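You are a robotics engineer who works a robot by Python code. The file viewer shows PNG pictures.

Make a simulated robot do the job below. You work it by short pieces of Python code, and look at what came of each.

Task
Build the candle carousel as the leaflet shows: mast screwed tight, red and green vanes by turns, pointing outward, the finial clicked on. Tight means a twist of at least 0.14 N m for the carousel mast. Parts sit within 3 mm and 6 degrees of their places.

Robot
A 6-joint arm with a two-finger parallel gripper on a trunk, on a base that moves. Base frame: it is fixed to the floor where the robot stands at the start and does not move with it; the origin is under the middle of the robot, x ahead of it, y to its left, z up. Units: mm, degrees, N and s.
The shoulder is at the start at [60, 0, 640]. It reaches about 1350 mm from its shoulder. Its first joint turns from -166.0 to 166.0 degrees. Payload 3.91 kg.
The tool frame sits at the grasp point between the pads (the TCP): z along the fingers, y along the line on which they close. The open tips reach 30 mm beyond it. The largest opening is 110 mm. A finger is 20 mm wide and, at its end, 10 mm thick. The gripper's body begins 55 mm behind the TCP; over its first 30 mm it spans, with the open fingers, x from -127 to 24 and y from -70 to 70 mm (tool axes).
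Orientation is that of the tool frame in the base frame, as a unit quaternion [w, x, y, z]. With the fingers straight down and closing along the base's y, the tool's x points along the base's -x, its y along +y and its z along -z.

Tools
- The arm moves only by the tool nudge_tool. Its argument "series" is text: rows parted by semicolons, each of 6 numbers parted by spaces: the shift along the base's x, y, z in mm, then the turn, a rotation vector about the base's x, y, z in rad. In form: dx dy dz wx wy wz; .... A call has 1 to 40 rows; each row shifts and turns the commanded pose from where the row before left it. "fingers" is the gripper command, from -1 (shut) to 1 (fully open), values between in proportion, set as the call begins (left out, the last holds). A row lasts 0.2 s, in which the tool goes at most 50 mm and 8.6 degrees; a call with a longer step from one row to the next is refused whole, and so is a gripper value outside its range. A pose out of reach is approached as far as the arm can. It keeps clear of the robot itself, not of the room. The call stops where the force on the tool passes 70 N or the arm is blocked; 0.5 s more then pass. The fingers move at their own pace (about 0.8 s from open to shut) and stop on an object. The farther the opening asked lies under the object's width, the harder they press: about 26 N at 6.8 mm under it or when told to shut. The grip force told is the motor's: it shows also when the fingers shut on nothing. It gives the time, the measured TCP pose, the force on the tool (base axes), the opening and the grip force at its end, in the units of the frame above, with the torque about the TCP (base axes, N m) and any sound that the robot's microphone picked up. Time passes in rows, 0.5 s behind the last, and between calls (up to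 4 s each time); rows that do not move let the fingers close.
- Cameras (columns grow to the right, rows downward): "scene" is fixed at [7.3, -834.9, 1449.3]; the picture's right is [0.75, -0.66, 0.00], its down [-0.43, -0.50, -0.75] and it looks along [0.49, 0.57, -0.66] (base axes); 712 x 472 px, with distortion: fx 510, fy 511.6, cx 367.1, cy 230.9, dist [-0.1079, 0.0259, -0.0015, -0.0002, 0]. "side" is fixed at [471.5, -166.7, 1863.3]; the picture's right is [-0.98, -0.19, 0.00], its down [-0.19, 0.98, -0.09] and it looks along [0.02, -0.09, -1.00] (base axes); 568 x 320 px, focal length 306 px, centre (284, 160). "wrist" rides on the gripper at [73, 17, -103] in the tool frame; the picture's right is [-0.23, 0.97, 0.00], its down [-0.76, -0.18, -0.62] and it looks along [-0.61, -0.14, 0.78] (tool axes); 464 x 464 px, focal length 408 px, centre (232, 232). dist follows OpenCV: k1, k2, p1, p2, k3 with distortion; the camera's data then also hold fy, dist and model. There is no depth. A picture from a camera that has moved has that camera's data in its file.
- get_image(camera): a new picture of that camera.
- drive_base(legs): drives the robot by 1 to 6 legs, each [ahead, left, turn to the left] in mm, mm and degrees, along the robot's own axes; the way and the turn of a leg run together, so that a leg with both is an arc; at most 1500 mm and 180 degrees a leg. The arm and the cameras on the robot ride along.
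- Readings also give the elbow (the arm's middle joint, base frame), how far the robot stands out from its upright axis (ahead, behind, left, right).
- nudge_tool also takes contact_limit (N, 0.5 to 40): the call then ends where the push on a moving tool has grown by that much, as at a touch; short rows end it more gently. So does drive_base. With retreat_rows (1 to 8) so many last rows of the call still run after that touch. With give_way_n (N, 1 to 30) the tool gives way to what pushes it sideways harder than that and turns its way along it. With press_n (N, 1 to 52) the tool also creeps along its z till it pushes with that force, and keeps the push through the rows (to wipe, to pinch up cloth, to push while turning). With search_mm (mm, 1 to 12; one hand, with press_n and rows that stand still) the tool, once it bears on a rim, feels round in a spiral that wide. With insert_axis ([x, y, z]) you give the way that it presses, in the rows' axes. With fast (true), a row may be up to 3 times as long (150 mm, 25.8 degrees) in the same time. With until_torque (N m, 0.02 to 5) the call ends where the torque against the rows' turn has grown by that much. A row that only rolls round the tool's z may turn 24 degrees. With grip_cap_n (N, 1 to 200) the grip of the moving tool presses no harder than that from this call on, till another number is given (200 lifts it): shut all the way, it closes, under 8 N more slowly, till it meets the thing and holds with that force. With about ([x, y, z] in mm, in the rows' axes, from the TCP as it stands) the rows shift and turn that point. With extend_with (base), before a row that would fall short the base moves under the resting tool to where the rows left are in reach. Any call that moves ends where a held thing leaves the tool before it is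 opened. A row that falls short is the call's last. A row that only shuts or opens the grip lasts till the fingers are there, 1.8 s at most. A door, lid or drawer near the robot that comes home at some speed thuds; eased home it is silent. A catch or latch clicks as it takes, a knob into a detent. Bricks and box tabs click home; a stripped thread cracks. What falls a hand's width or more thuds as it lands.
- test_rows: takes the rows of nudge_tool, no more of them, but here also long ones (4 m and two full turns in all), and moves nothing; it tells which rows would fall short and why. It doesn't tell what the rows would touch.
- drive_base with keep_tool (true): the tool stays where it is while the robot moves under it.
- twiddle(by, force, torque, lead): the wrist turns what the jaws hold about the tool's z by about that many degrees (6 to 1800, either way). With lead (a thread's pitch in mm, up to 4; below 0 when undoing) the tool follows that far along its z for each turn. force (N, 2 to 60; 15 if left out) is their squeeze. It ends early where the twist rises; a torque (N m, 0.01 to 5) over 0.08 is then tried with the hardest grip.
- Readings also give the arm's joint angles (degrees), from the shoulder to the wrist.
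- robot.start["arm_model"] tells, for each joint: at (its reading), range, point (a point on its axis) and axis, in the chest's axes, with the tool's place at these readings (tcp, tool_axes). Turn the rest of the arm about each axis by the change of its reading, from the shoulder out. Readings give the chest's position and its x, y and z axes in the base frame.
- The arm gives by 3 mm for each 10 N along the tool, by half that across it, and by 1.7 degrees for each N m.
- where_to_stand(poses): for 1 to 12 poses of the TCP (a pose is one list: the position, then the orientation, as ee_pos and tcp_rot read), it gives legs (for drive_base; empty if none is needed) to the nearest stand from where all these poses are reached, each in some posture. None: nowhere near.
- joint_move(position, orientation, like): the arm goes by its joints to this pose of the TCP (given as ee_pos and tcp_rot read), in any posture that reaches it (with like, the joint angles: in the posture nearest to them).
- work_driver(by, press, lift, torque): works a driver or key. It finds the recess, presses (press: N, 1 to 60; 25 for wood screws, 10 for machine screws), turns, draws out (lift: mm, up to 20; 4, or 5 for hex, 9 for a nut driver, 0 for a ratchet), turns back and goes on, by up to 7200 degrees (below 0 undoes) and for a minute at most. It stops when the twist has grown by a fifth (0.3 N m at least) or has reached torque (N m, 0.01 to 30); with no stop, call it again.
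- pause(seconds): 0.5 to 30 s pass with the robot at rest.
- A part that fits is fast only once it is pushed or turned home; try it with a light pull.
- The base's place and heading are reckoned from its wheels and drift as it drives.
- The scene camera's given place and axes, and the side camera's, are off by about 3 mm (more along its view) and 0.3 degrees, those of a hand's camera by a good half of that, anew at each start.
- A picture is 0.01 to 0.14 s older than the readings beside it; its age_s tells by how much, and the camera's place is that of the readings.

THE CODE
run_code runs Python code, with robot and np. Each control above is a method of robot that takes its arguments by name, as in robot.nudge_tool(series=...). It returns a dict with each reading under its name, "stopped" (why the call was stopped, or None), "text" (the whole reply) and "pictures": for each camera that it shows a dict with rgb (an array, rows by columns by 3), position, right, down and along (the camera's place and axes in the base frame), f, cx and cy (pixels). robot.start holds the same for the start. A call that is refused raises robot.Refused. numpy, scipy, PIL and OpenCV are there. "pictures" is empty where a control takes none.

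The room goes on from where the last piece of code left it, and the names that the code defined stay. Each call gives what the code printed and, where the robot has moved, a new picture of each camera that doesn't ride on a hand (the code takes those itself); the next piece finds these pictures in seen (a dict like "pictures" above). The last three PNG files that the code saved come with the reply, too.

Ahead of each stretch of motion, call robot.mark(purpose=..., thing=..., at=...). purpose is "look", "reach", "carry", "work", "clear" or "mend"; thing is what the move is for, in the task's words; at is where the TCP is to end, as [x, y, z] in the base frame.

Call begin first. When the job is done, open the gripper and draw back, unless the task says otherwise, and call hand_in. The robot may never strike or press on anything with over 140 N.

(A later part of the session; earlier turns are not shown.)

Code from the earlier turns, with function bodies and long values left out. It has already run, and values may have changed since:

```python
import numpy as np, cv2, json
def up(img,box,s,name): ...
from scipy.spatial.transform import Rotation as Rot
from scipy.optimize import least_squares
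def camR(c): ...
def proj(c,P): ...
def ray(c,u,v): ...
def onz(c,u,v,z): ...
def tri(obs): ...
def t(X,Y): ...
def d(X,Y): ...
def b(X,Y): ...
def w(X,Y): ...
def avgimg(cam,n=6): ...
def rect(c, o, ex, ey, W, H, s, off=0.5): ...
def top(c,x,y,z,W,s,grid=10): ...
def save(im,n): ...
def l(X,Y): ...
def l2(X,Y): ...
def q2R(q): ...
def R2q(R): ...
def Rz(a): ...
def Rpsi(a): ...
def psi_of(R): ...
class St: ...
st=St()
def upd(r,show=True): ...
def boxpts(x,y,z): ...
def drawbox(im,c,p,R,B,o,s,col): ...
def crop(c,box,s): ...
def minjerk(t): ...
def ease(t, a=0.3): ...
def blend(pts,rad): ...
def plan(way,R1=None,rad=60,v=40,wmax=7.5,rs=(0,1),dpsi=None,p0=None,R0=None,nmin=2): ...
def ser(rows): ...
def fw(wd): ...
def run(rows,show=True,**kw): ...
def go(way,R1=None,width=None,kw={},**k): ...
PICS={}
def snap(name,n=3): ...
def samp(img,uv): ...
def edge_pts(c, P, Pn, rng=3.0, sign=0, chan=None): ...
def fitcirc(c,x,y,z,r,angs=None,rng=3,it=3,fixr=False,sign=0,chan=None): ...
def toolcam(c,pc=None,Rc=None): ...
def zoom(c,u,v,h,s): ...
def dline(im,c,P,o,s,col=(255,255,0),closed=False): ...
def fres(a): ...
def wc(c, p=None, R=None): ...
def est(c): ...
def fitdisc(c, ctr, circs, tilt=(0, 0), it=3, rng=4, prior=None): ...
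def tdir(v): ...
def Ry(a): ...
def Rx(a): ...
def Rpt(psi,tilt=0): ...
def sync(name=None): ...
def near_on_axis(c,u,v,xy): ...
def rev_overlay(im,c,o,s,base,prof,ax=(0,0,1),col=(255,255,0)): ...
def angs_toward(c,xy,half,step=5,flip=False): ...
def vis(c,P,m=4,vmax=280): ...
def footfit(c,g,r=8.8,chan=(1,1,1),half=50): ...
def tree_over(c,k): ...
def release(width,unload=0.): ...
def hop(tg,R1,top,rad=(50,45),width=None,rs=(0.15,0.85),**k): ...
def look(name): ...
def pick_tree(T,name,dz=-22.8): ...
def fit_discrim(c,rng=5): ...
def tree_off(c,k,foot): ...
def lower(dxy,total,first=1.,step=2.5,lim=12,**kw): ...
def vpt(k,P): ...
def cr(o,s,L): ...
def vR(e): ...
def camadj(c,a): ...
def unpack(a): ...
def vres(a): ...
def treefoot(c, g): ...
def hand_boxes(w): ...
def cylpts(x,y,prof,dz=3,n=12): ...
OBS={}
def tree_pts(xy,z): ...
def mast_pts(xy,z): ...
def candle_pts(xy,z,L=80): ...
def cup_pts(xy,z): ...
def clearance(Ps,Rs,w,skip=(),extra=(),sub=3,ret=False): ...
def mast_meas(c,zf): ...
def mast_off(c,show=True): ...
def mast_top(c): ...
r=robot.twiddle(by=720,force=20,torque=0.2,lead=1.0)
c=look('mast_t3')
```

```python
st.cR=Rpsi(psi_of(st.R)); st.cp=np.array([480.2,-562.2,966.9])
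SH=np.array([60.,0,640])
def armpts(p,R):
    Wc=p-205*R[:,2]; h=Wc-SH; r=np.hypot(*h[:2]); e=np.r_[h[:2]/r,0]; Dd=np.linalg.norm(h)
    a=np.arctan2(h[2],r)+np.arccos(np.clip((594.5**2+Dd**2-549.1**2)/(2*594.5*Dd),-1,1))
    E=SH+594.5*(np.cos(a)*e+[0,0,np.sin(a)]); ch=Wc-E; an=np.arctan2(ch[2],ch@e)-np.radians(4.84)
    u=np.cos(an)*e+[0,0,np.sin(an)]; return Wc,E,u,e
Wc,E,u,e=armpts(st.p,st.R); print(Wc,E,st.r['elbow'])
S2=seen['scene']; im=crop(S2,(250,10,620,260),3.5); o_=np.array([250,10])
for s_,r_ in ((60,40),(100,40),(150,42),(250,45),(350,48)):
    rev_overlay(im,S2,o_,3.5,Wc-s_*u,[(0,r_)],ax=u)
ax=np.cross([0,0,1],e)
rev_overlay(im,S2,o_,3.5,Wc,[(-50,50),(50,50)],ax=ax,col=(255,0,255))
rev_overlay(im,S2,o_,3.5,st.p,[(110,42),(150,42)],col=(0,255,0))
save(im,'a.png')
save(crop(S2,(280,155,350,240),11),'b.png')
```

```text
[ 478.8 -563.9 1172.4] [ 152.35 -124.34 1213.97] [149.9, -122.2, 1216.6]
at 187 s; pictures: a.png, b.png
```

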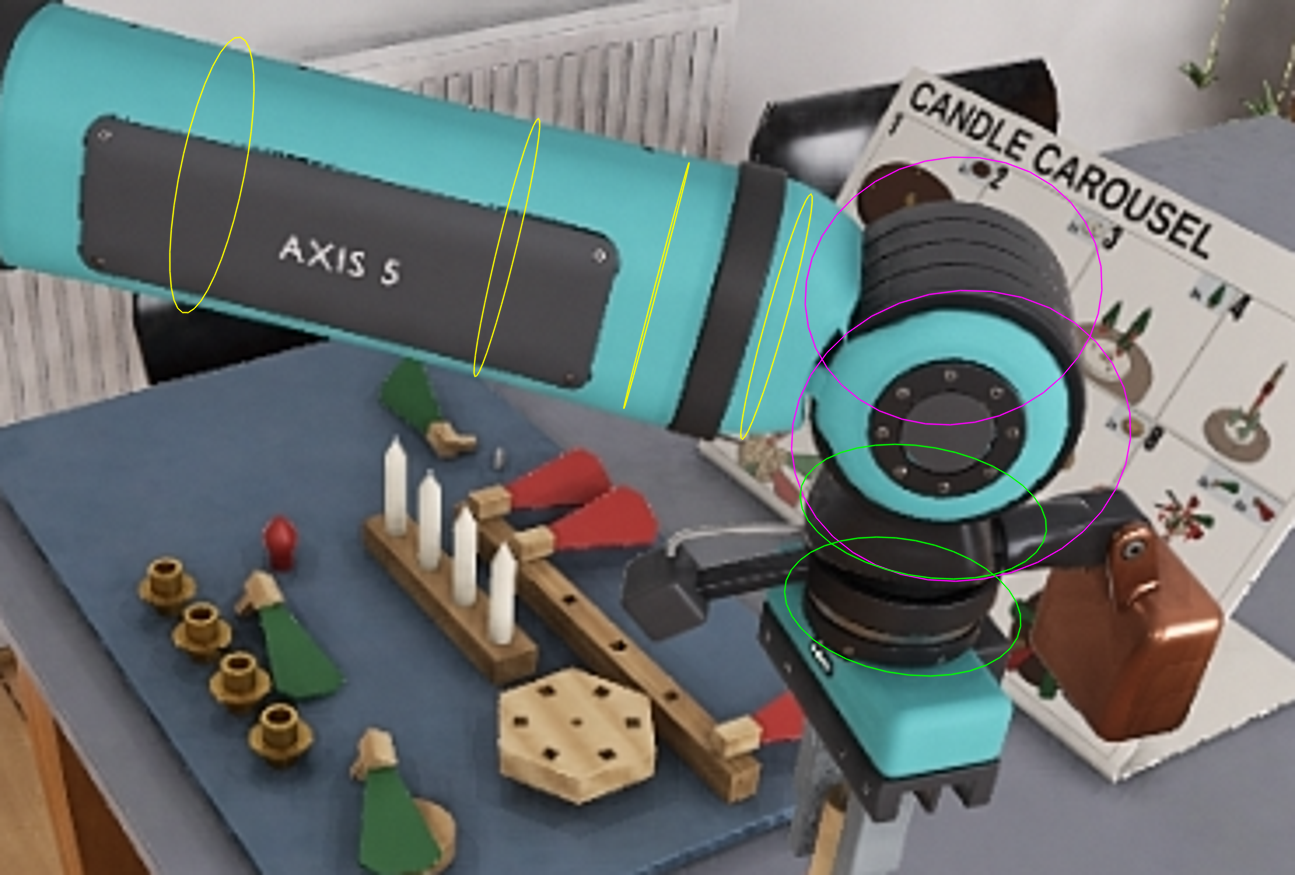

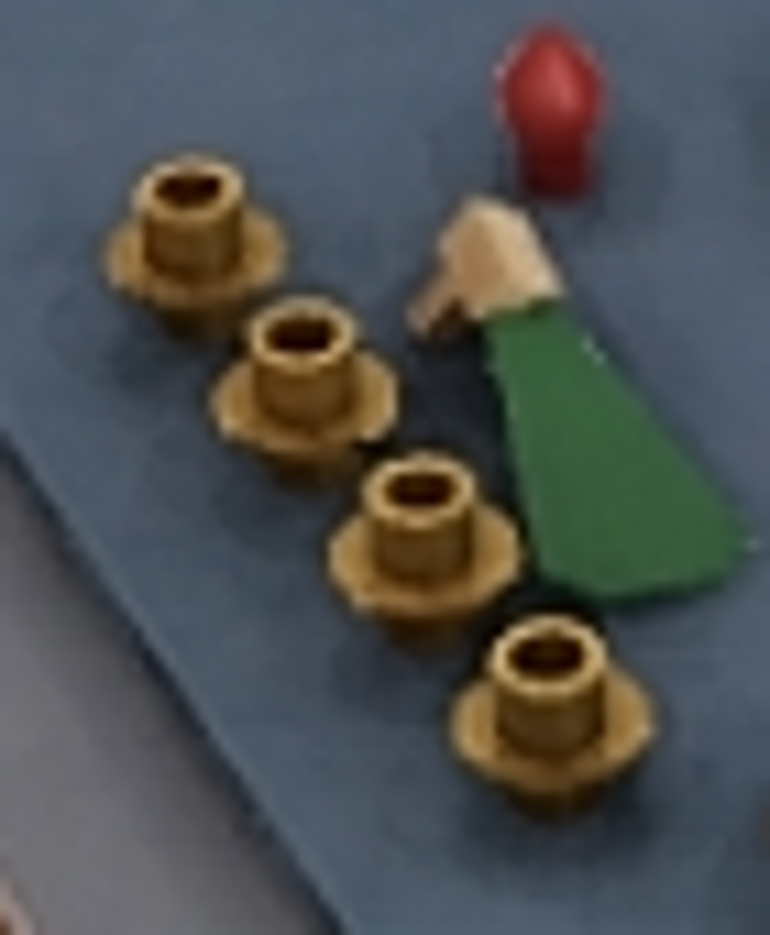

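```python
def hand_boxes(w):
    h=w/2
    return [((-24,24),(-62,62),(-110,-55)),((-127,-78),(-32,32),(-160,-50)),((-127,0),(-14,14),(-185,-130)),((-35,35),(-35,35),(-205,-105)),
            ((-10,10),(h,h+10),(5,30)),((-10,10),(-h-10,-h),(5,30)),((-11.5,11.5),(h,h+15),(-55,5)),((-11.5,11.5),(-h-15,-h),(-55,5)),
            ((65,105),(0,36),(-135,-95)),((20,90),(0,30),(-150,-110))]
def clearance(Ps,Rs,w,skip=(),extra=(),sub=3,n=4):
    B=hand_boxes(w)+list(extra); lo=np.array([[b[0][0],b[1][0],b[2][0]] for b in B]); hi=np.array([[b[0][1],b[1][1],b[2][1]] for b in B])
    best={}; seq=[(np.array(Ps[0]),Rs[0],0)]
    for i in range(1,len(Ps)):
        rv=Rot.from_matrix(Rs[i]@Rs[i-1].T).as_rotvec()
        for u in (np.arange(sub)+1)/sub: seq.append((Ps[i-1]*(1-u)+Ps[i]*u,Rot.from_rotvec(rv*u).as_matrix()@Rs[i-1],i))
    for p,R,i in seq:
        Wc,E,u,e=armpts(p,R)
        for k,X in OBS.items():
            if k in skip or np.linalg.norm(X[0,:2]-p[:2])>400: continue
            q=(X-p)@R; dd=np.maximum(lo[None]-q[:,None],q[:,None]-hi[None]); ds=np.where((dd>0).any(2),np.linalg.norm(np.clip(dd,0,None),axis=2),dd.max(2)).min(0)
            s_=np.clip(-(X-Wc)@u,0,500); da=(np.linalg.norm(X-Wc+s_[:,None]*u,axis=1)-np.where(s_<10,55,44)).min()
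            j=int(ds.argmin()); v=ds[j]
            if da<v: v,j=da,'arm'
            if k not in best or v<best[k][0]: best[k]=(round(float(v),1),j,i)
    return sorted(best.items(),key=lambda t:t[1][0])[:n]
def mast_pts(xy,z): return cylpts(*xy,[(z,9),(z+100,9),(z+100.1,13.5),(z+141,13.5),(z+141.1,9),(z+187,9),(z+187.1,3),(z+216,3)])
BC=np.array([480.3,-561.5]); OBS['mast']=mast_pts(BC,790.3)
PINA={'far':-57.7,'right':32.3,'near':122.3,'left':212.3}
PIN={k:BC+85.6*np.array([np.cos(np.radians(a)),np.sin(np.radians(a))]) for k,a in PINA.items()}
for k in PIN:
    print(k,PIN[k])
    for psi in (-60,-45,-30,-15,0,15,30):
        for tilt in (0,10):
            R=Rpt(psi,tilt); p=np.r_[PIN[k],808]-24*R[:,2]
            print('  ',psi,tilt,clearance([p,p+[0,0,100],p+[0,0,200]],[R]*3,30,sub=6,n=2),end=';')
        print()
```

```text
far [ 526.04 -633.85]
   -60 0 [('mast', (-5.6, 8, 0)), ('treeC', (27.9, 4, 0))];   -60 10 [('mast', (-6.6, 8, 0)), ('treeC', (25.5, 6, 0))];
   -45 0 [('mast', (-18.0, 8, 1)), ('treeC', (23.7, 4, 0))];   -45 10 [('mast', (-14.1, 9, 1)), ('treeC', (21.2, 6, 0))];
   -30 0 [('mast', (-5.2, 8, 1)), ('treeC', (17.7, 6, 0))];   -30 10 [('mast', (-2.3, 8, 0)), ('treeC', (14.2, 6, 0))];
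   -15 0 [('mast', (9.0, 8, 0)), ('treeC', (11.8, 6, 0))];   -15 10 [('mast', (3.7, 0, 0)), ('treeC', (8.4, 6, 0))];
   0 0 [('treeC', (8.9, 6, 0)), ('mast', (10.7, 0, 1))];   0 10 [('mast', (-1.3, 0, 1)), ('treeC', (7.7, 6, 0))];
   15 0 [('mast', (6.7, 0, 1)), ('treeC', (10.8, 6, 0))];   15 10 [('mast', (6.7, 0, 1)), ('treeC', (10.5, 6, 0))];
   30 0 [('mast', (10.0, 0, 0)), ('treeC', (10.1, 6, 0))];   30 10 [('mast', (10.0, 0, 0)), ('treeC', (10.4, 6, 0))];
right [ 552.65 -515.76]
   -60 0 [('mast', (10.0, 0, 0)), ('treeA', (23.3, 7, 0))];   -60 10 [('mast', (10.0, 0, 0)), ('treeA', (22.0, 7, 0))];
   -45 0 [('mast', (8.5, 0, 1)), ('treeA', (25.6, 7, 0))];   -45 10 [('mast', (8.5, 0, 1)), ('treeA', (22.7, 7, 0))];
   -30 0 [('mast', (8.1, 0, 0)), ('treeA', (31.6, 7, 0))];   -30 10 [('mast', (0.3, 0, 1)), ('treeA', (28.2, 7, 0))];
   -15 0 [('mast', (21.0, 0, 0)), ('treeC', (36.2, 0, 0))];   -15 10 [('mast', (-1.1, 0, 0)), ('treeC', (33.0, 0, 0))];
   0 0 [('mast', (26.6, 3, 0)), ('treeC', (38.5, 0, 0))];   0 10 [('mast', (3.9, 3, 0)), ('treeC', (28.6, 0, 0))];
   15 0 [('mast', (12.4, 8, 0)), ('treeA', (42.7, 4, 0))];   15 10 [('mast', (-1.4, 'arm', 0)), ('treeC', (35.2, 0, 0))];
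   30 0 [('mast', (-5.6, 8, 0)), ('treeA', (37.8, 4, 0))];   30 10 [('mast', (-6.6, 8, 0)), ('treeA', (34.8, 0, 0))];
near [ 434.56 -489.15]
   -60 0 [('mast', (-21.0, 1, 1)), ('treeB', (27.0, 1, 0))];   -60 10 [('mast', (-24.5, 1, 0)), ('treeA', (33.6, 4, 0))];
   -45 0 [('mast', (-16.7, 1, 0)), ('treeC', (27.0, 1, 0))];   -45 10 [('mast', (-22.2, 1, 0)), ('treeA', (39.3, 4, 0))];
   -30 0 [('mast', (-3.9, 1, 1)), ('treeA', (30.1, 1, 0))];   -30 10 [('mast', (-5.7, 1, 1)), ('treeA', (39.4, 1, 0))];
   -15 0 [('mast', (17.4, 1, 0)), ('treeA', (31.7, 1, 0))];   -15 10 [('mast', (13.0, 1, 0)), ('treeA', (37.0, 5, 0))];
   0 0 [('mast', (10.7, 0, 1)), ('treeA', (31.5, 7, 0))];   0 10 [('mast', (24.4, 0, 1)), ('treeA', (31.0, 5, 0))];
   15 0 [('mast', (6.7, 0, 1)), ('treeA', (25.6, 7, 0))];   15 10 [('mast', (11.8, 0, 1)), ('treeA', (26.0, 5, 0))];
   30 0 [('mast', (10.0, 0, 0)), ('treeA', (21.7, 7, 0))];   30 10 [('mast', (10.0, 0, 0)), ('treeA', (23.7, 5, 0))];
left [ 407.95 -607.24]
   -60 0 [('treeB', (8.5, 6, 0)), ('mast', (10.0, 0, 0))];   -60 10 [('treeB', (8.1, 6, 0)), ('mast', (10.0, 0, 0))];
   -45 0 [('mast', (8.5, 0, 1)), ('treeB', (10.1, 6, 0))];   -45 10 [('treeB', (10.1, 6, 0)), ('mast', (10.1, 0, 1))];
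   -30 0 [('mast', (8.1, 0, 0)), ('treeB', (8.2, 6, 0))];   -30 10 [('treeB', (9.4, 6, 0)), ('mast', (19.5, 0, 1))];
   -15 0 [('treeB', (9.4, 6, 0)), ('mast', (21.0, 0, 0))];   -15 10 [('treeB', (10.3, 4, 0)), ('mast', (17.9, 1, 1))];
   0 0 [('mast', (2.0, 1, 0)), ('treeB', (15.3, 6, 0))];   0 10 [('mast', (0.2, 1, 0)), ('treeB', (14.5, 4, 0))];
   15 0 [('mast', (-13.3, 1, 0)), ('treeB', (21.4, 4, 0))];   15 10 [('mast', (-19.6, 1, 0)), ('treeB', (20.5, 4, 0))];
   30 0 [('mast', (-21.0, 1, 1)), ('treeB', (25.8, 4, 0))];   30 10 [('mast', (-24.5, 1, 0)), ('treeB', (24.9, 4, 0))];
at 187 s; pictures: none, as the robot has not moved
```

```python
CFG={'far':(-10,-7),'right':(-6,0),'near':(-6,5),'left':(-20,0)}
for k,(psi,tilt) in CFG.items():
    R=Rpt(psi,tilt); p=np.r_[PIN[k],808]-24*R[:,2]; print(k,clearance([p,p+[0,0,100],p+[0,0,200]],[R]*3,30,sub=6,n=2))
CUP=[np.array(q)+[2.5,0.3] for q in ([507.38,-33.1],[495.2,-87.1],[482.94,-141.16],[471.43,-195.76])]
R=Rpt(*CFG['far']); p=st.cp.copy(); tg=np.r_[CUP[3],797]-24*R[:,2]
rows,Ps,Rs=plan([[p[0],p[1],1075],[tg[0],tg[1]-30,990],tg+[0,0,45]],R,rad=[45,110],rs=(0.15,0.9))
print(len(rows),clearance(Ps,Rs,28))
robot.mark(purpose='reach',thing='candle cup',at=tg.round().tolist())
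rows=np.vstack([rows,np.zeros((2,6))])
run(rows,fingers=fw(36))
c=look('cup4_pre'); save(crop(c,(0,0,464,330),3),'a.png')
```

```text
far [('treeC', (11.1, 4, 0)), ('mast', (14.4, 8, 0))]
right [('mast', (24.2, 3, 0)), ('treeC', (36.4, 0, 0))]
near [('mast', (23.5, 0, 1)), ('treeA', (33.7, 5, 0))]
left [('treeB', (8.2, 6, 0)), ('mast', (15.7, 0, 0))]
16 [('mast', (4.3, 4, 0)), ('candle3', (46.5, 1, 16)), ('candle2', (53.6, 1, 16)), ('treeA', (82.7, 4, 0))]
t 191.0 p [ 477.8 -192.8  866.4] psi -10.12 z [-0.1183, 0.0225, -0.9927] F [0.4, -0.6, -0.1] T [-0.02, -0.04, -0.01] w 36.1 gf 0.1 stop None | cmd-p [-0.99 -3.17 -0.58] J [24.2, -8.8, 0.0, 120.6, -1.6, 74.7, -13.5]
    ['mean force: [0.0, -0.34, -0.12]', "joints allow a turn about the tool's z of: [180.0, -150.0]"]
cup4_pre tcp [ 476.71 -192.69  866.54] est-cmd [-0.1   3.28  0.72]
at 191 s; pictures: scene, side, a.png
```

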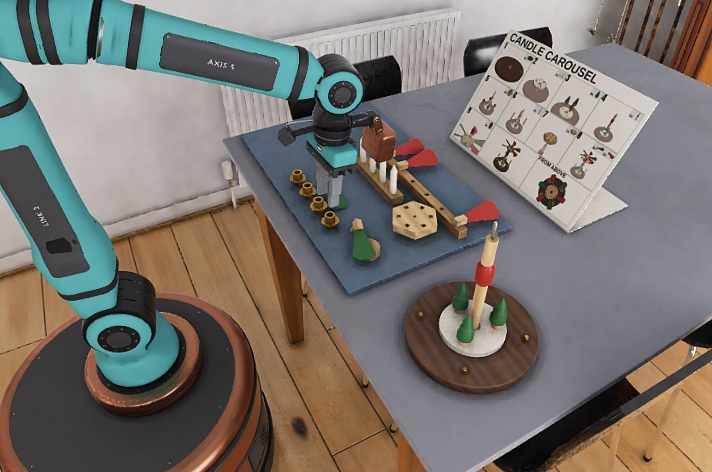

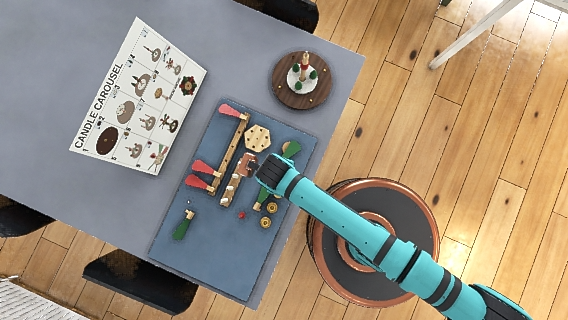

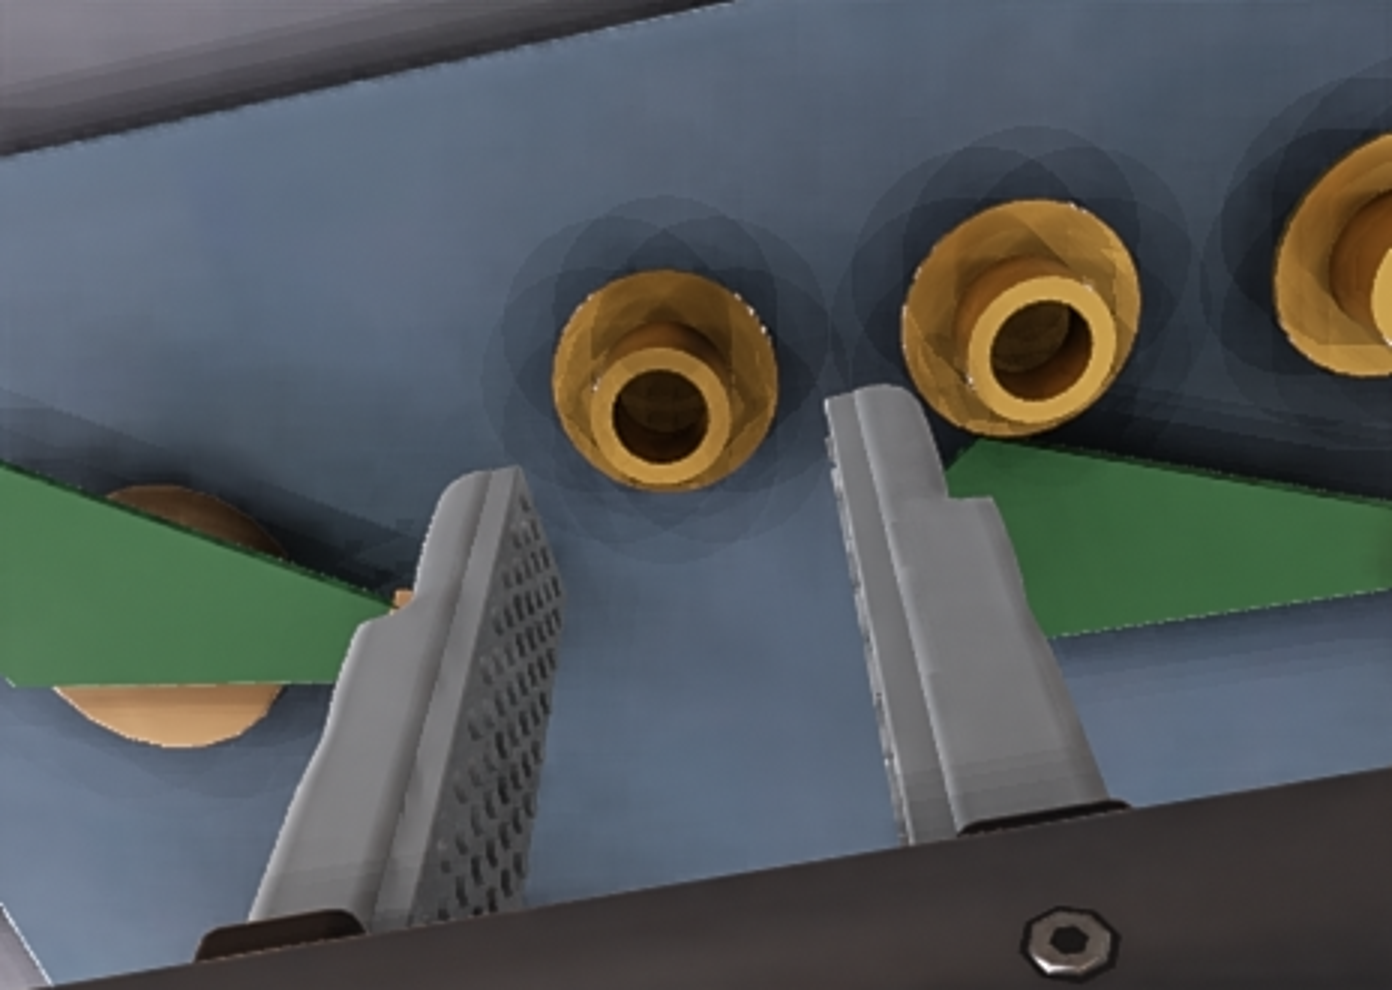

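```python
for nm,(U,V),(U2,V2) in (('cup4',(660,416),(666,380)),('cup3',(1041,350),(1022,318))):
    for z in (799,802,805):
        g=onz(c,U/3,V/3,z); print(nm,'in',fitcirc(c,g[0],g[1],z,7.5,rng=3,sign=1)[:2],'out',fitcirc(c,g[0],g[1],z,11,angs=angs_toward(c,g,80),rng=3,sign=-1)[:2])
    for z in (785,788,791):
        g=onz(c,U2/3,V2/3,z); print(nm,'dish',fitcirc(c,g[0],g[1],z,19,rng=4,sign=-1,chan=(1,.5,-1))[:2])
im=crop(S2,(310,205,350,240),20); 
rev_overlay(im,S2,np.array([310,205]),20,onz(S2,280+54.7,155+65.7/1.1*1.1/1.1,802)*0+onz(S2,280+547/11,155+657/11,802)-[0,0,32.5],[(0,9),(16,19),(32.5,11)]); save(im,'a.png')
```

```text
cup4 in (array([ 472.97, -197.73,  799.  ,    7.24]), np.float64(0.04)) out (array([ 472.96, -197.77,  799.  ,   10.5 ]), np.float64(0.05))
cup4 in (array([ 472.08, -197.17,  802.  ,    7.12]), np.float64(0.03)) out (array([ 472.07, -197.21,  802.  ,   10.32]), np.float64(0.04))
cup4 in (array([ 471.19, -196.6 ,  805.  ,    7.  ]), np.float64(0.03)) out (array([ 471.18, -196.65,  805.  ,   10.14]), np.float64(0.05))
cup4 dish (array([ 472.7 , -197.53,  785.  ,   17.91]), np.float64(0.04))
cup4 dish (array([ 471.88, -197.01,  788.  ,   17.63]), np.float64(0.05))
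cup4 dish (array([ 471.05, -196.48,  791.  ,   17.35]), np.float64(0.04))
cup3 in (array([ 485.24, -143.21,  799.  ,    7.25]), np.float64(0.04)) out (array([ 485.38, -143.17,  799.  ,   10.62]), np.float64(0.06))
cup3 in (array([ 484.14, -143.57,  802.  ,    7.12]), np.float64(0.04)) out (array([ 484.27, -143.53,  802.  ,   10.43]), np.float64(0.05))
cup3 in (array([ 483.04, -143.93,  805.  ,    7.  ]), np.float64(0.04)) out (array([ 483.16, -143.9 ,  805.  ,   10.24]), np.float64(0.04))
cup3 dish (array([ 484.89, -143.37,  785.  ,   17.96]), np.float64(0.05))
cup3 dish (array([ 483.88, -143.71,  788.  ,   17.68]), np.float64(0.05))
cup3 dish (array([ 482.86, -144.04,  791.  ,   17.4 ]), np.float64(0.05))
at 191 s; pictures: a.png
```

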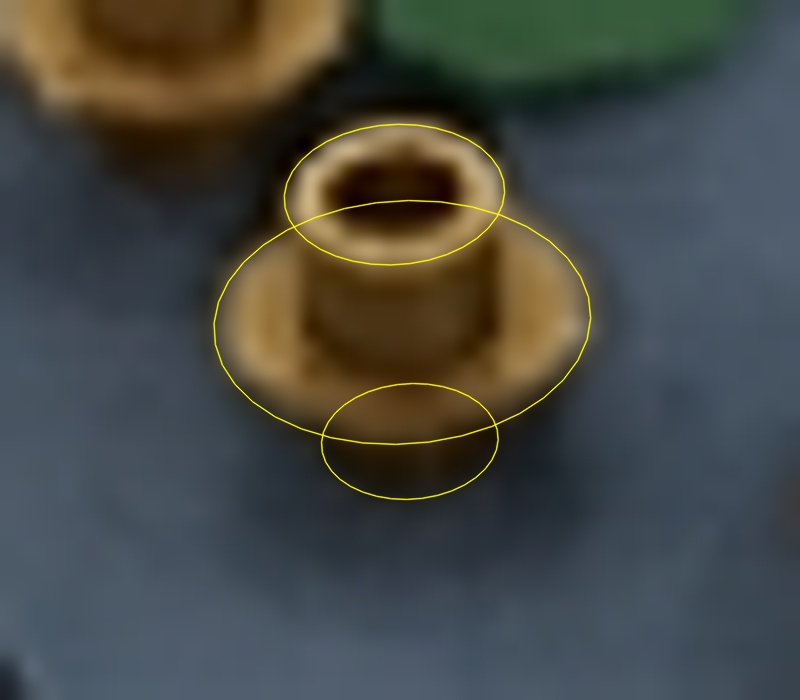

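```python
def cupfit(c,g,rin=7.12,free=True,rng=4):
    # top ring inner circle -> centre incl. height
    a,res=fitdisc(c,g,[(0,rin,np.arange(0,360,8.),1)],rng=rng,prior=lambda a:np.r_[a[3:5]*5,0 if free else (a[2]-g[2])*30])
    return a[:3],res
go([[475.0,-198.4,820.5]],v=20)
c=look('cup4_at')
for z in (800,802,804):
    g=np.r_[472.1,-197.2,z]; print(fitcirc(c,*g,7.1,rng=6,sign=1)[:2],fitcirc(c,*(g-[0,0,14.7]),17.65,angs=angs_toward(c,g,50),rng=6,sign=-1,chan=(1,.5,-1))[:2])
G=c['p']+24*c['R'][:,2]; print(G)
save(zoom(c,230,185,90,5),'a.png')
```

```text
t 192.4 p [ 475.5 -196.9  819.7] psi -10.12 z [-0.1183, 0.0225, -0.9927] F [0.1, 0.7, -0.6] T [0.0, -0.01, -0.01] w 36.1 gf 0.0 stop None | cmd-p [-0.5 -1.5  0.8] J [24.7, -7.1, 0.0, 124.3, -1.8, 69.3, -13.9]
    ["joints allow a turn about the tool's z of: [180.0, -150.0]"]
cup4_at tcp [ 474.89 -196.87  819.29] est-cmd [-0.11  1.53 -1.21]
(array([ 471.72, -197.33,  800.  ,    7.2 ]), np.float64(0.03)) (array([ 471.64, -197.18,  785.3 ,   17.83]), np.float64(0.07))
(array([ 470.9 , -196.88,  802.  ,    7.09]), np.float64(0.03)) (array([ 470.92, -196.79,  787.3 ,   17.58]), np.float64(0.07))
(array([ 470.08, -196.44,  804.  ,    6.98]), np.float64(0.03)) (array([ 470.2 , -196.37,  789.3 ,   17.35]), np.float64(0.06))
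[ 472.05 -196.32  795.46]
at 192 s; pictures: scene, side, a.png
```

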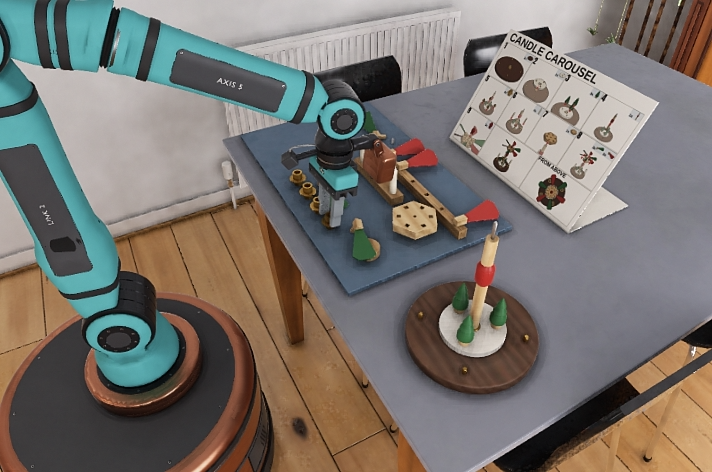

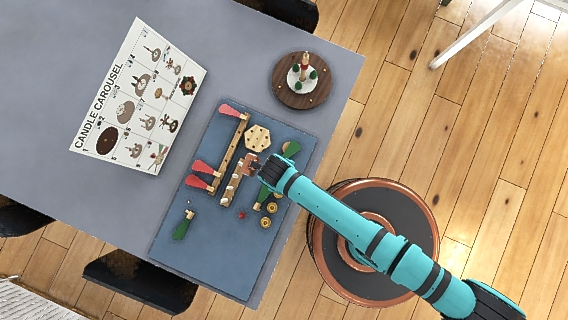

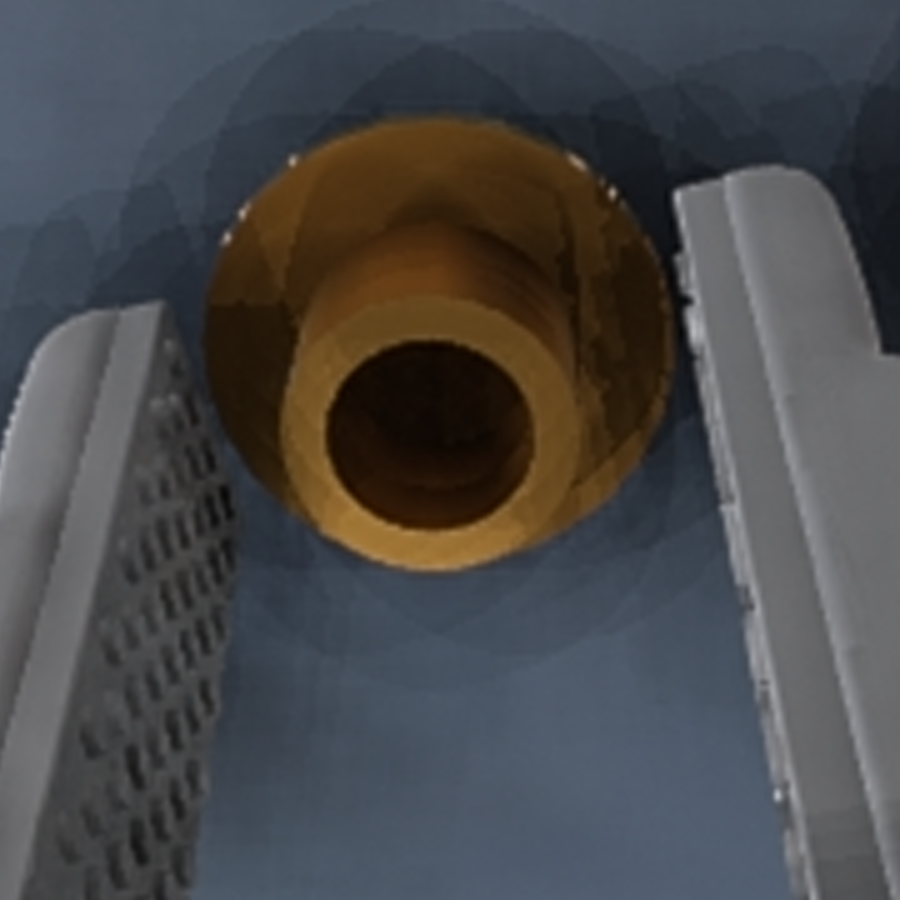

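```python
run([[-0.3,-0.4,0.7,0,0,0]],fingers=-1)
c=look('cup4_g')
top_,res=cupfit(c,np.r_[471.5,-197,801.5],rin=7.12); print(top_,res,top_-c['p'])
topT=(top_-c['p'])@c['R']; print('tool',topT)
R=Rpt(*CFG['far']); 
footW=R@topT-[0,0,32.2]
tg=np.r_[PIN['far'],780.3+26]-footW; p=st.cp.copy()
best=[]
for xm in (600,615,630):
  for zt in (915,):
    rows,Ps,Rs=plan([[p[0],p[1],zt],[xm,-440,zt],[xm,-640,zt],[tg[0]+5,tg[1]-14,zt-15],tg],R,rad=[55,100,55,35])
    print(xm,len(rows),clearance(Ps,Rs,21,extra=[((-19,19),(-19,19),(15,52))]))
rows,Ps,Rs=plan([[p[0],p[1],930],[tg[0],-420,1085],[tg[0]+3,tg[1]-6,1085],tg],R,rad=[60,90,60])
print('over',len(rows),clearance(Ps,Rs,21,extra=[((-19,19),(-19,19),(15,52))]))
```

```text
t 193.0 p [ 475.1 -198.3  820.6] psi -10.12 z [-0.1183, 0.0225, -0.9927] F [-0.3, 0.6, -0.7] T [-0.01, 0.01, 0.01] w 20.0 gf 26.1 stop None | cmd-p [-0.4 -0.5  0.6] J [24.8, -7.1, 0.0, 124.2, -1.8, 69.4, -14.0]
    ["joints allow a turn about the tool's z of: [180.0, -150.0]"]
cup4_g tcp [ 474.4  -197.95  820.5 ] est-cmd [-0.3   0.85 -0.7 ]
[ 470.93 -197.13  803.05] 0.11 [ -3.47   0.82 -17.45]
tool [ 1.41  0.14 17.75]
600 19 [('treeC', (12.1, 10, 19)), ('mast', (18.6, 8, 19)), ('candle3', (21.0, 1, 0)), ('candle2', (34.1, 1, 0))]
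615 19 [('treeC', (12.1, 10, 19)), ('mast', (18.6, 8, 19)), ('candle3', (21.0, 1, 0)), ('candle2', (34.1, 1, 0))]
630 19 [('treeC', (12.1, 10, 19)), ('mast', (18.6, 8, 19)), ('candle3', (21.0, 1, 0)), ('candle2', (34.1, 1, 0))]
over 23 [('treeC', (12.1, 10, 23)), ('mast', (18.6, 8, 23)), ('candle3', (21.0, 1, 0)), ('candle2', (34.1, 1, 0))]
at 193 s; pictures: scene, side
```

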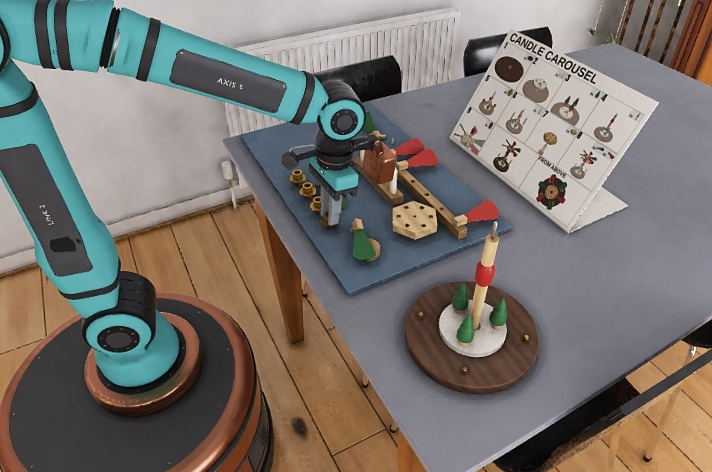

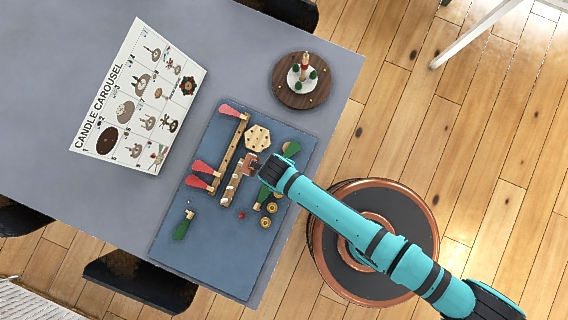

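```python
CUPX=[((-19,19),(-19,19),(15,52))]
robot.mark(purpose='carry',thing='candle cup',at=(tg-[0,0,26]).round().tolist())
xm=622;zt=915
rows,Ps,Rs=plan([[p[0],p[1],zt],[xm,-440,zt],[xm,-645,zt],[tg[0]+5,tg[1]-14,zt-15],tg],R,rad=[55,100,55,35],v=36)
run(rows)
c=look('cup4_o'); save(crop(c,(0,0,464,330),3),'a.png')
```

```text
t 198.1 p [ 528.6 -634.8  855.4] psi -10.12 z [-0.1183, 0.0225, -0.9927] F [-0.1, 0.0, 0.0] T [0.02, -0.01, -0.01] w 20.0 gf 25.8 stop None | cmd-p [0.93 0.19 0.55] J [52.4, 22.0, 0.0, 84.4, -4.6, 78.6, -41.1]
    ["joints allow a turn about the tool's z of: [210.0, -130.0]"]
cup4_o tcp [ 528.7  -634.85  855.14] est-cmd [-0.83 -0.24 -0.81]
at 198 s; pictures: scene, side, a.png
```

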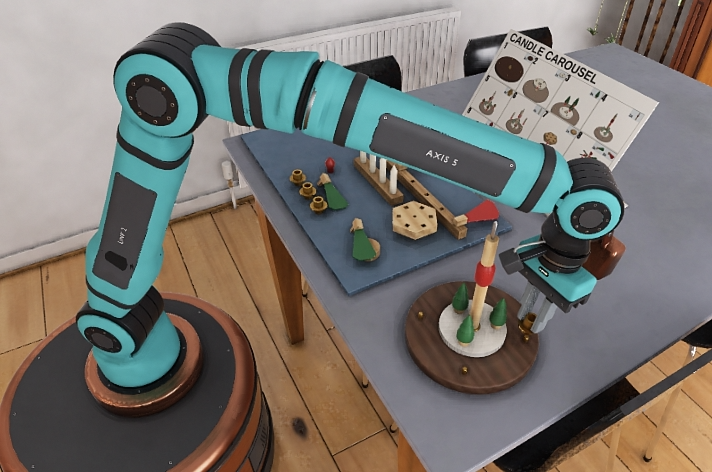

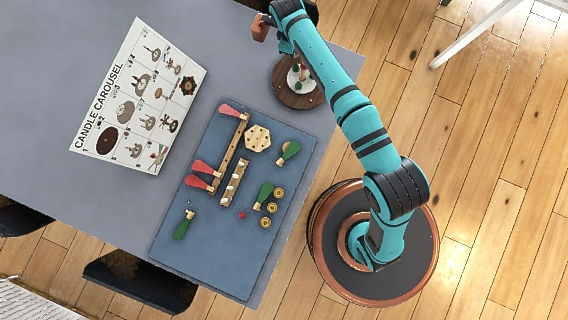

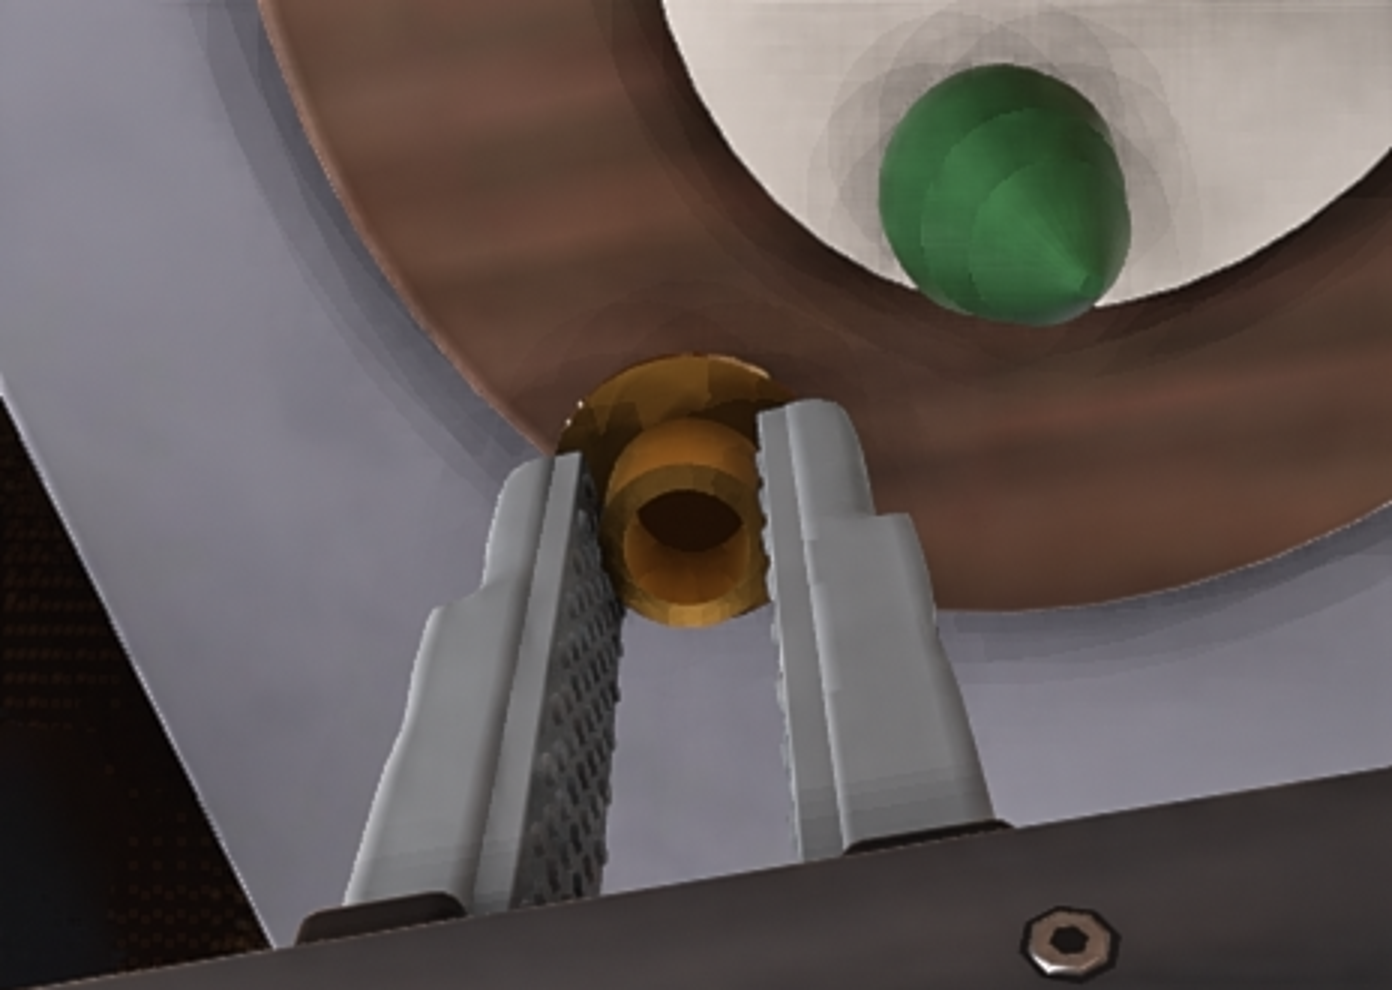

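```python
def circ3(o,r,an): an=np.radians(an); return np.array(o)+r*np.stack([np.cos(an),np.sin(an),0*an],1)
def rim_obs(c,o,r,kind,rng):
    an=np.arange(0,360,1.5); P=circ3(o,r,an); U=(P-o)/r
    dd=((c['position'][:2]-P[:,:2])*U[:,:2]).sum(1); ok=vis(c,P,6,300)&(dd<-8)
    an=an[ok];P=P[ok];U=U[ok]
    if len(an)==0: return an,np.zeros((0,2)),np.zeros((0,2))
    ins=samp(c['rgb'],proj(c,P-4.5*U)); out=samp(c['rgb'],proj(c,P+4.5*U))
    brown=lambda v:(v[:,0]>v[:,2]*1.22)&(v[:,0]>v[:,1]*1.15)&(v[:,1]<v[:,2]*1.5)
    if kind=='disc':
        e,g=edge_pts(c,P,P+.3*U,rng,-1); ok=(ins.min(1)>120)&(out[:,0]>out[:,2]*1.1)&(out[:,0]<150)&(g>20)
    else:
        e,g=edge_pts(c,P,P+.3*U,rng,1,chan=(-0.7,0,1)); ok=brown(ins)&(out[:,2]>out[:,0]*1.02)&(g>5)
    tg=proj(c,circ3(o,r,an+.5))-proj(c,circ3(o,r,an-.5)); n=np.stack([tg[:,1],-tg[:,0]],1); n/=np.linalg.norm(n,axis=1,keepdims=True)
    return an[ok],e[ok],n[ok]
RB=105.3; DOFF=np.zeros(3)
def fit_base(c,zprior=1.0,o=None,freeR=False,freeD=False):
    a=np.r_[BC,780.3,RB,DOFF[:2]] if o is None else np.r_[o,RB,DOFF[:2]]; rng=6
    for it in range(3):
        ob=rim_obs(c,a[:3],a[3],'base',rng); od=rim_obs(c,a[:3]+np.r_[a[4:6],10],54,'disc',rng)
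        def f(a):
            r1=((proj(c,circ3(a[:3],a[3],ob[0]))-ob[1])*ob[2]).sum(1) if len(ob[0]) else []
            r2=((proj(c,circ3(a[:3]+np.r_[a[4:6],10],54,od[0]))-od[1])*od[2]).sum(1) if len(od[0]) else []
            return np.r_[np.r_[r1,r2]*0.5,(a[2]-780.3)/zprior*0.5,(a[3]-RB)*(0.01 if freeR else 30),(a[4:6]-DOFF[:2])*(0.01 if freeD else 2)]
        s=least_squares(f,a,loss='soft_l1',f_scale=0.3); a=s.x; rng=2.5
    return a,np.median(abs(s.fun)*2).round(2),len(ob[0]),len(od[0])
def pin_top(c,g,rng=4):
    # bright chamfered top: centroid of bright yellow pixels
    u,v=proj(c,g)[0]; R_=int(8*408/np.linalg.norm(g-c['position']))+2
    x0,y0=int(u)-R_,int(v)-R_
    if x0<0 or y0<0 or x0+2*R_>464: return None
    p=c['rgb'][y0:y0+2*R_,x0:x0+2*R_].astype(float); m=p[...,0]+p[...,1]-0.5*p[...,2]; th=(m.max()+np.median(m))/2*1.05
    w_=np.clip((m-th)/10,0,1); yy,xx=np.mgrid[:2*R_,:2*R_]
    return onz(c,x0+0.5+(w_*xx).sum()/w_.sum(),y0+0.5+(w_*yy).sum()/w_.sum(),g[2])
for k in ('disc_left','tree3_o','tree2_o','tree1_o','mast_o','mast_t2','mast_t3','cup4_o'):
    cc=wc(PICS[k]); a,res,n1,n2=fit_base(cc,zprior=0.3 if k!='disc_left' else 0.3,freeR=True,freeD=True); print(k,a,res,n1,n2)
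    for kk in PIN:
        g=np.r_[a[:2]+PIN[kk]-BC,a[2]+10]
        if vis(cc,g[None],8,260)[0]:
            q=pin_top(cc,g)
            if q is not None: q=q-a[:3]; print('     ',kk,round(np.hypot(*q[:2]),2),round(np.degrees(np.arctan2(q[1],q[0]))%90,2))
```

```text
disc_left [ 480.47 -560.08  781.97  106.05    1.01   -0.79] 0.12 130 151
      far 87.15 32.36
      right 85.85 31.48
      left 85.63 33.29
tree3_o [ 479.69 -561.83  779.09  105.51    0.48    0.16] 0.12 60 108
      far 86.37 31.84
      right 85.68 32.3
tree2_o [ 477.78 -561.28  780.3   106.26    1.85   -0.12] 0.11 63 38
      far 87.91 32.74
      right 79.48 29.34
tree1_o [ 477.95 -560.    780.3   105.88    1.74   -1.6 ] 0.29 71 20
      right 95.93 31.86
      left 84.43 33.74
mast_o [ 480.4  -560.61  782.07  106.12    0.32   -0.71] 0.13 101 102
      far 86.55 32.41
      right 85.93 31.85
mast_t2 [ 481.21 -562.48  782.1   106.3    -0.6     0.28] 0.14 98 81
      near 85.49 32.87
      left 85.92 31.88
mast_t3 [ 479.45 -561.56  782.06  106.42    0.63   -1.04] 0.17 96 98
      far 87.37 32.33
      right 86.03 31.67
cup4_o [ 480.54 -563.83  780.37  106.37    0.12    0.24] 0.13 49 55
      far 91.38 33.07
at 198 s; pictures: none, as the robot has not moved
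```

```python
PINREL={k:85.8*np.array([np.cos(np.radians(a)),np.sin(np.radians(a)),0]) for k,a in PINA.items()}
def base_centre(c,zs=0.7):
    o=np.r_[BC,790.3]; rng=6
    for it in range(3):
        od=rim_obs(c,o,54.05,'disc',rng)
        s=least_squares(lambda a:np.r_[((proj(c,circ3(a,54.05,od[0]))-od[1])*od[2]).sum(1)*0.35,(a[2]-790.3)/zs*0.3],o,loss='soft_l1',f_scale=0.3); o=s.x; rng=2.5
    return o-[0,0,10],len(od[0])
def cup_axis(c,zrel,g=None):
    g=c['p']+np.r_[(24*c['R'][:,2])[:2],zrel] if g is None else g
    a=fitcirc(c,*g,7.12,angs=angs_toward(c,g,60),rng=5,sign=1,fixr=True)
    g=a[0][:3]
    b_=fitcirc(c,*g,10.35,angs=angs_toward(c,g,45,flip=True),rng=2.5,fixr=True)
    d_=fitcirc(c,*(g-[0,0,14.7]),17.65,angs=angs_toward(c,g,35),rng=3,fixr=True)
    return a[0][:3]-c['p'],b_[0][:3]-c['p'],d_[0][:3]-c['p']
for k in ('cup4_g','cup4_o'): print(cup_axis(wc(PICS[k]),-18.7))
o,n=base_centre(c); print(o,n)
ca_=cup_axis(c,-18.7); ft=np.r_[np.mean([q[:2] for q in ca_],0),-18.7-32.3]
print('foot',ft,'off',o+PINREL['far']-c['p']-ft)
im=zoom(c,230,160,60,8); rev_overlay(im,c,np.array([170,100]),8,c['p']+ft,[(32.3,7.12),(32.3,10.35),(17.6,17.65)]); save(im,'a.png')
```

```text
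(array([ -3.05,   0.63, -18.7 ]), array([ -2.95,   0.57, -18.7 ]), array([ -3.09,   0.86, -33.4 ]))
(array([ -3.01,   0.61, -18.7 ]), array([ -2.95,   0.64, -18.7 ]), array([ -2.98,   1.  , -33.4 ]))
[ 480.52 -563.55  780.61] 55
foot [ -2.98   0.75 -51.  ] off [  0.65  -1.98 -23.52]
at 198 s; pictures: a.png
```

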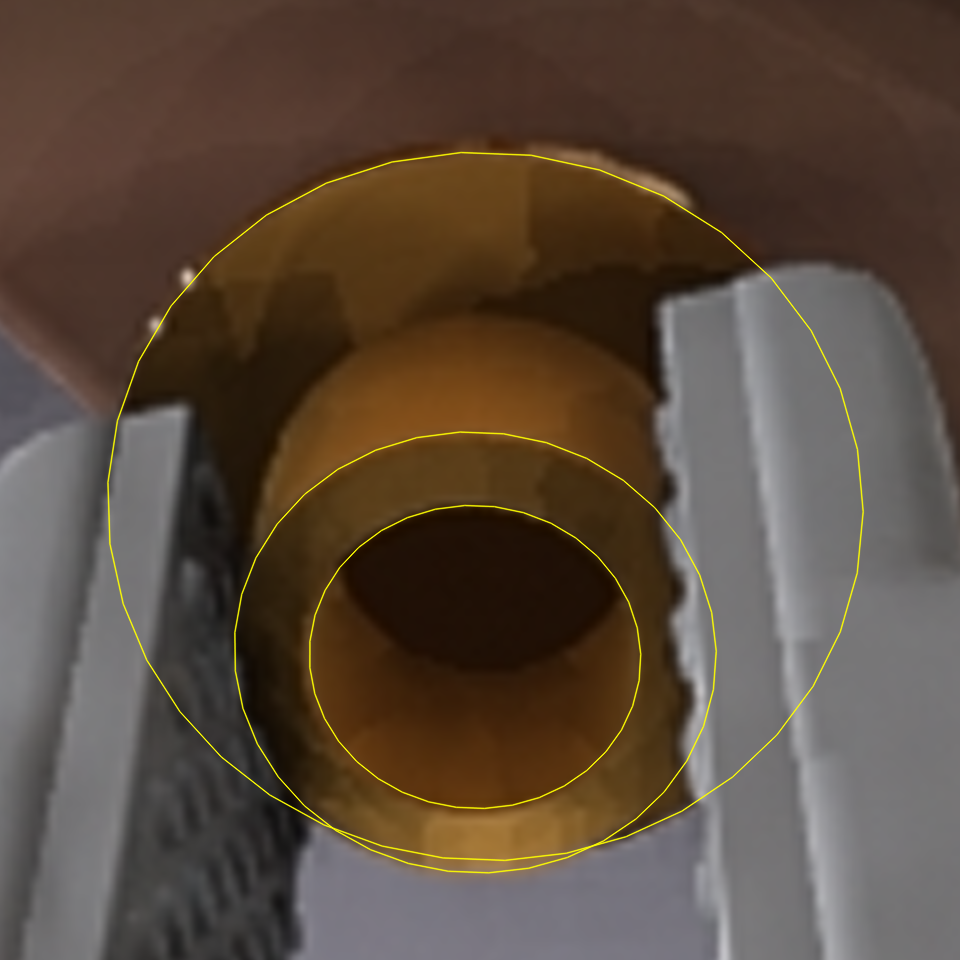

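```python
def cup_off(name,k,ft):
    c=look(name); o,n=base_centre(c); off=o+PINREL[k]-c['p']-ft; print('base',o,n,'off',off); return c,off
run([[0.5,-1.8,-4,0,0,0],[0,0,-5,0,0,0],[0,0,-2,0,0,0]],show=False)
c,off=cup_off('cup4_n','far',ft)
if np.hypot(*off[:2])<1.5:
    r=lower(off[:2]*0.8,-off[2]+3,first=0.3,step=2,lim=10)
    c,off=cup_off('cup4_d','far',ft)
save(crop(c,(0,0,464,330),2),'a.png')
```

```text
cup4_n tcp [ 529.94 -634.75  845.13] est-cmd [-0.09  1.66  0.18]
base [ 481.   -562.68  780.37] 48 off [ -0.11  -1.2  -13.76]
t 201.6 p [ 531.  -636.6  828.9] psi -10.12 z [-0.1203, 0.0227, -0.9925] F [0.0, 0.7, 1.4] T [0.05, 0.0, 0.0] w 20.0 gf 26.0 stop None | cmd-p [-1.06 -0.77 -0.71] J [52.4, 22.8, 0.0, 85.9, -4.7, 76.4, -40.9]
    ["joints allow a turn about the tool's z of: [210.0, -130.0]"]
cup4_d tcp [ 530.66 -636.74  828.93] est-cmd [0.71 0.63 0.74]
base [ 480.45 -563.81  779.8 ] 39 off [-1.38 -0.34  1.87]
at 202 s; pictures: scene, side, a.png
```

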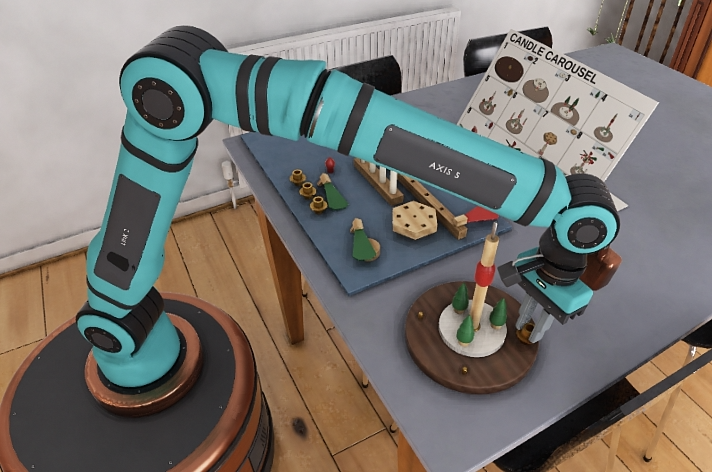

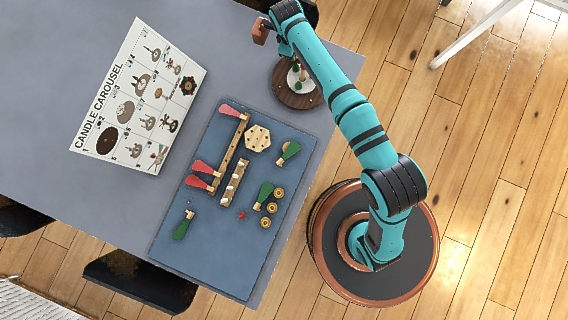

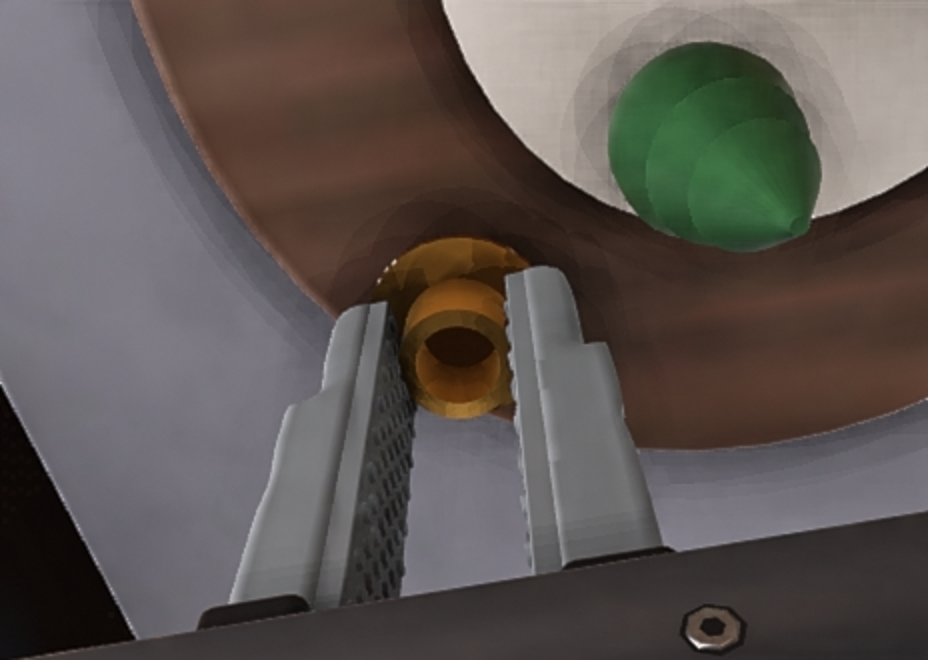

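```python
r=run([[-0.3,0,-1.2,0,0,0],[0,0,-1.0,0,0,0],[0]*6,[0]*6],contact_limit=10)
c,off=cup_off('cup4_e','far',ft)
print(cup_axis(c,-18.7))
```

```text
t 202.5 p [ 530.8 -636.8  828.9] psi -10.13 z [-0.1161, 0.0243, -0.9929] F [1.2, 2.0, 8.5] T [0.09, -0.05, 0.0] w 20.0 gf 26.3 stop None | cmd-p [-1.16 -0.57 -2.91] J [52.5, 22.8, 0.0, 85.9, -4.5, 76.3, -41.1]
    ['mean force: [1.25, 3.15, 7.0]', "joints allow a turn about the tool's z of: [210.0, -130.0]"]
cup4_e tcp [ 530.77 -636.21  829.05] est-cmd [1.13 1.17 3.06]
base [ 480.87 -563.11  779.92] 40 off [-1.07 -0.18  1.87]
(array([ -2.97,   0.62, -18.7 ]), array([ -2.93,   0.6 , -18.7 ]), array([ -2.97,   0.95, -33.4 ]))
at 203 s; pictures: scene, side
```

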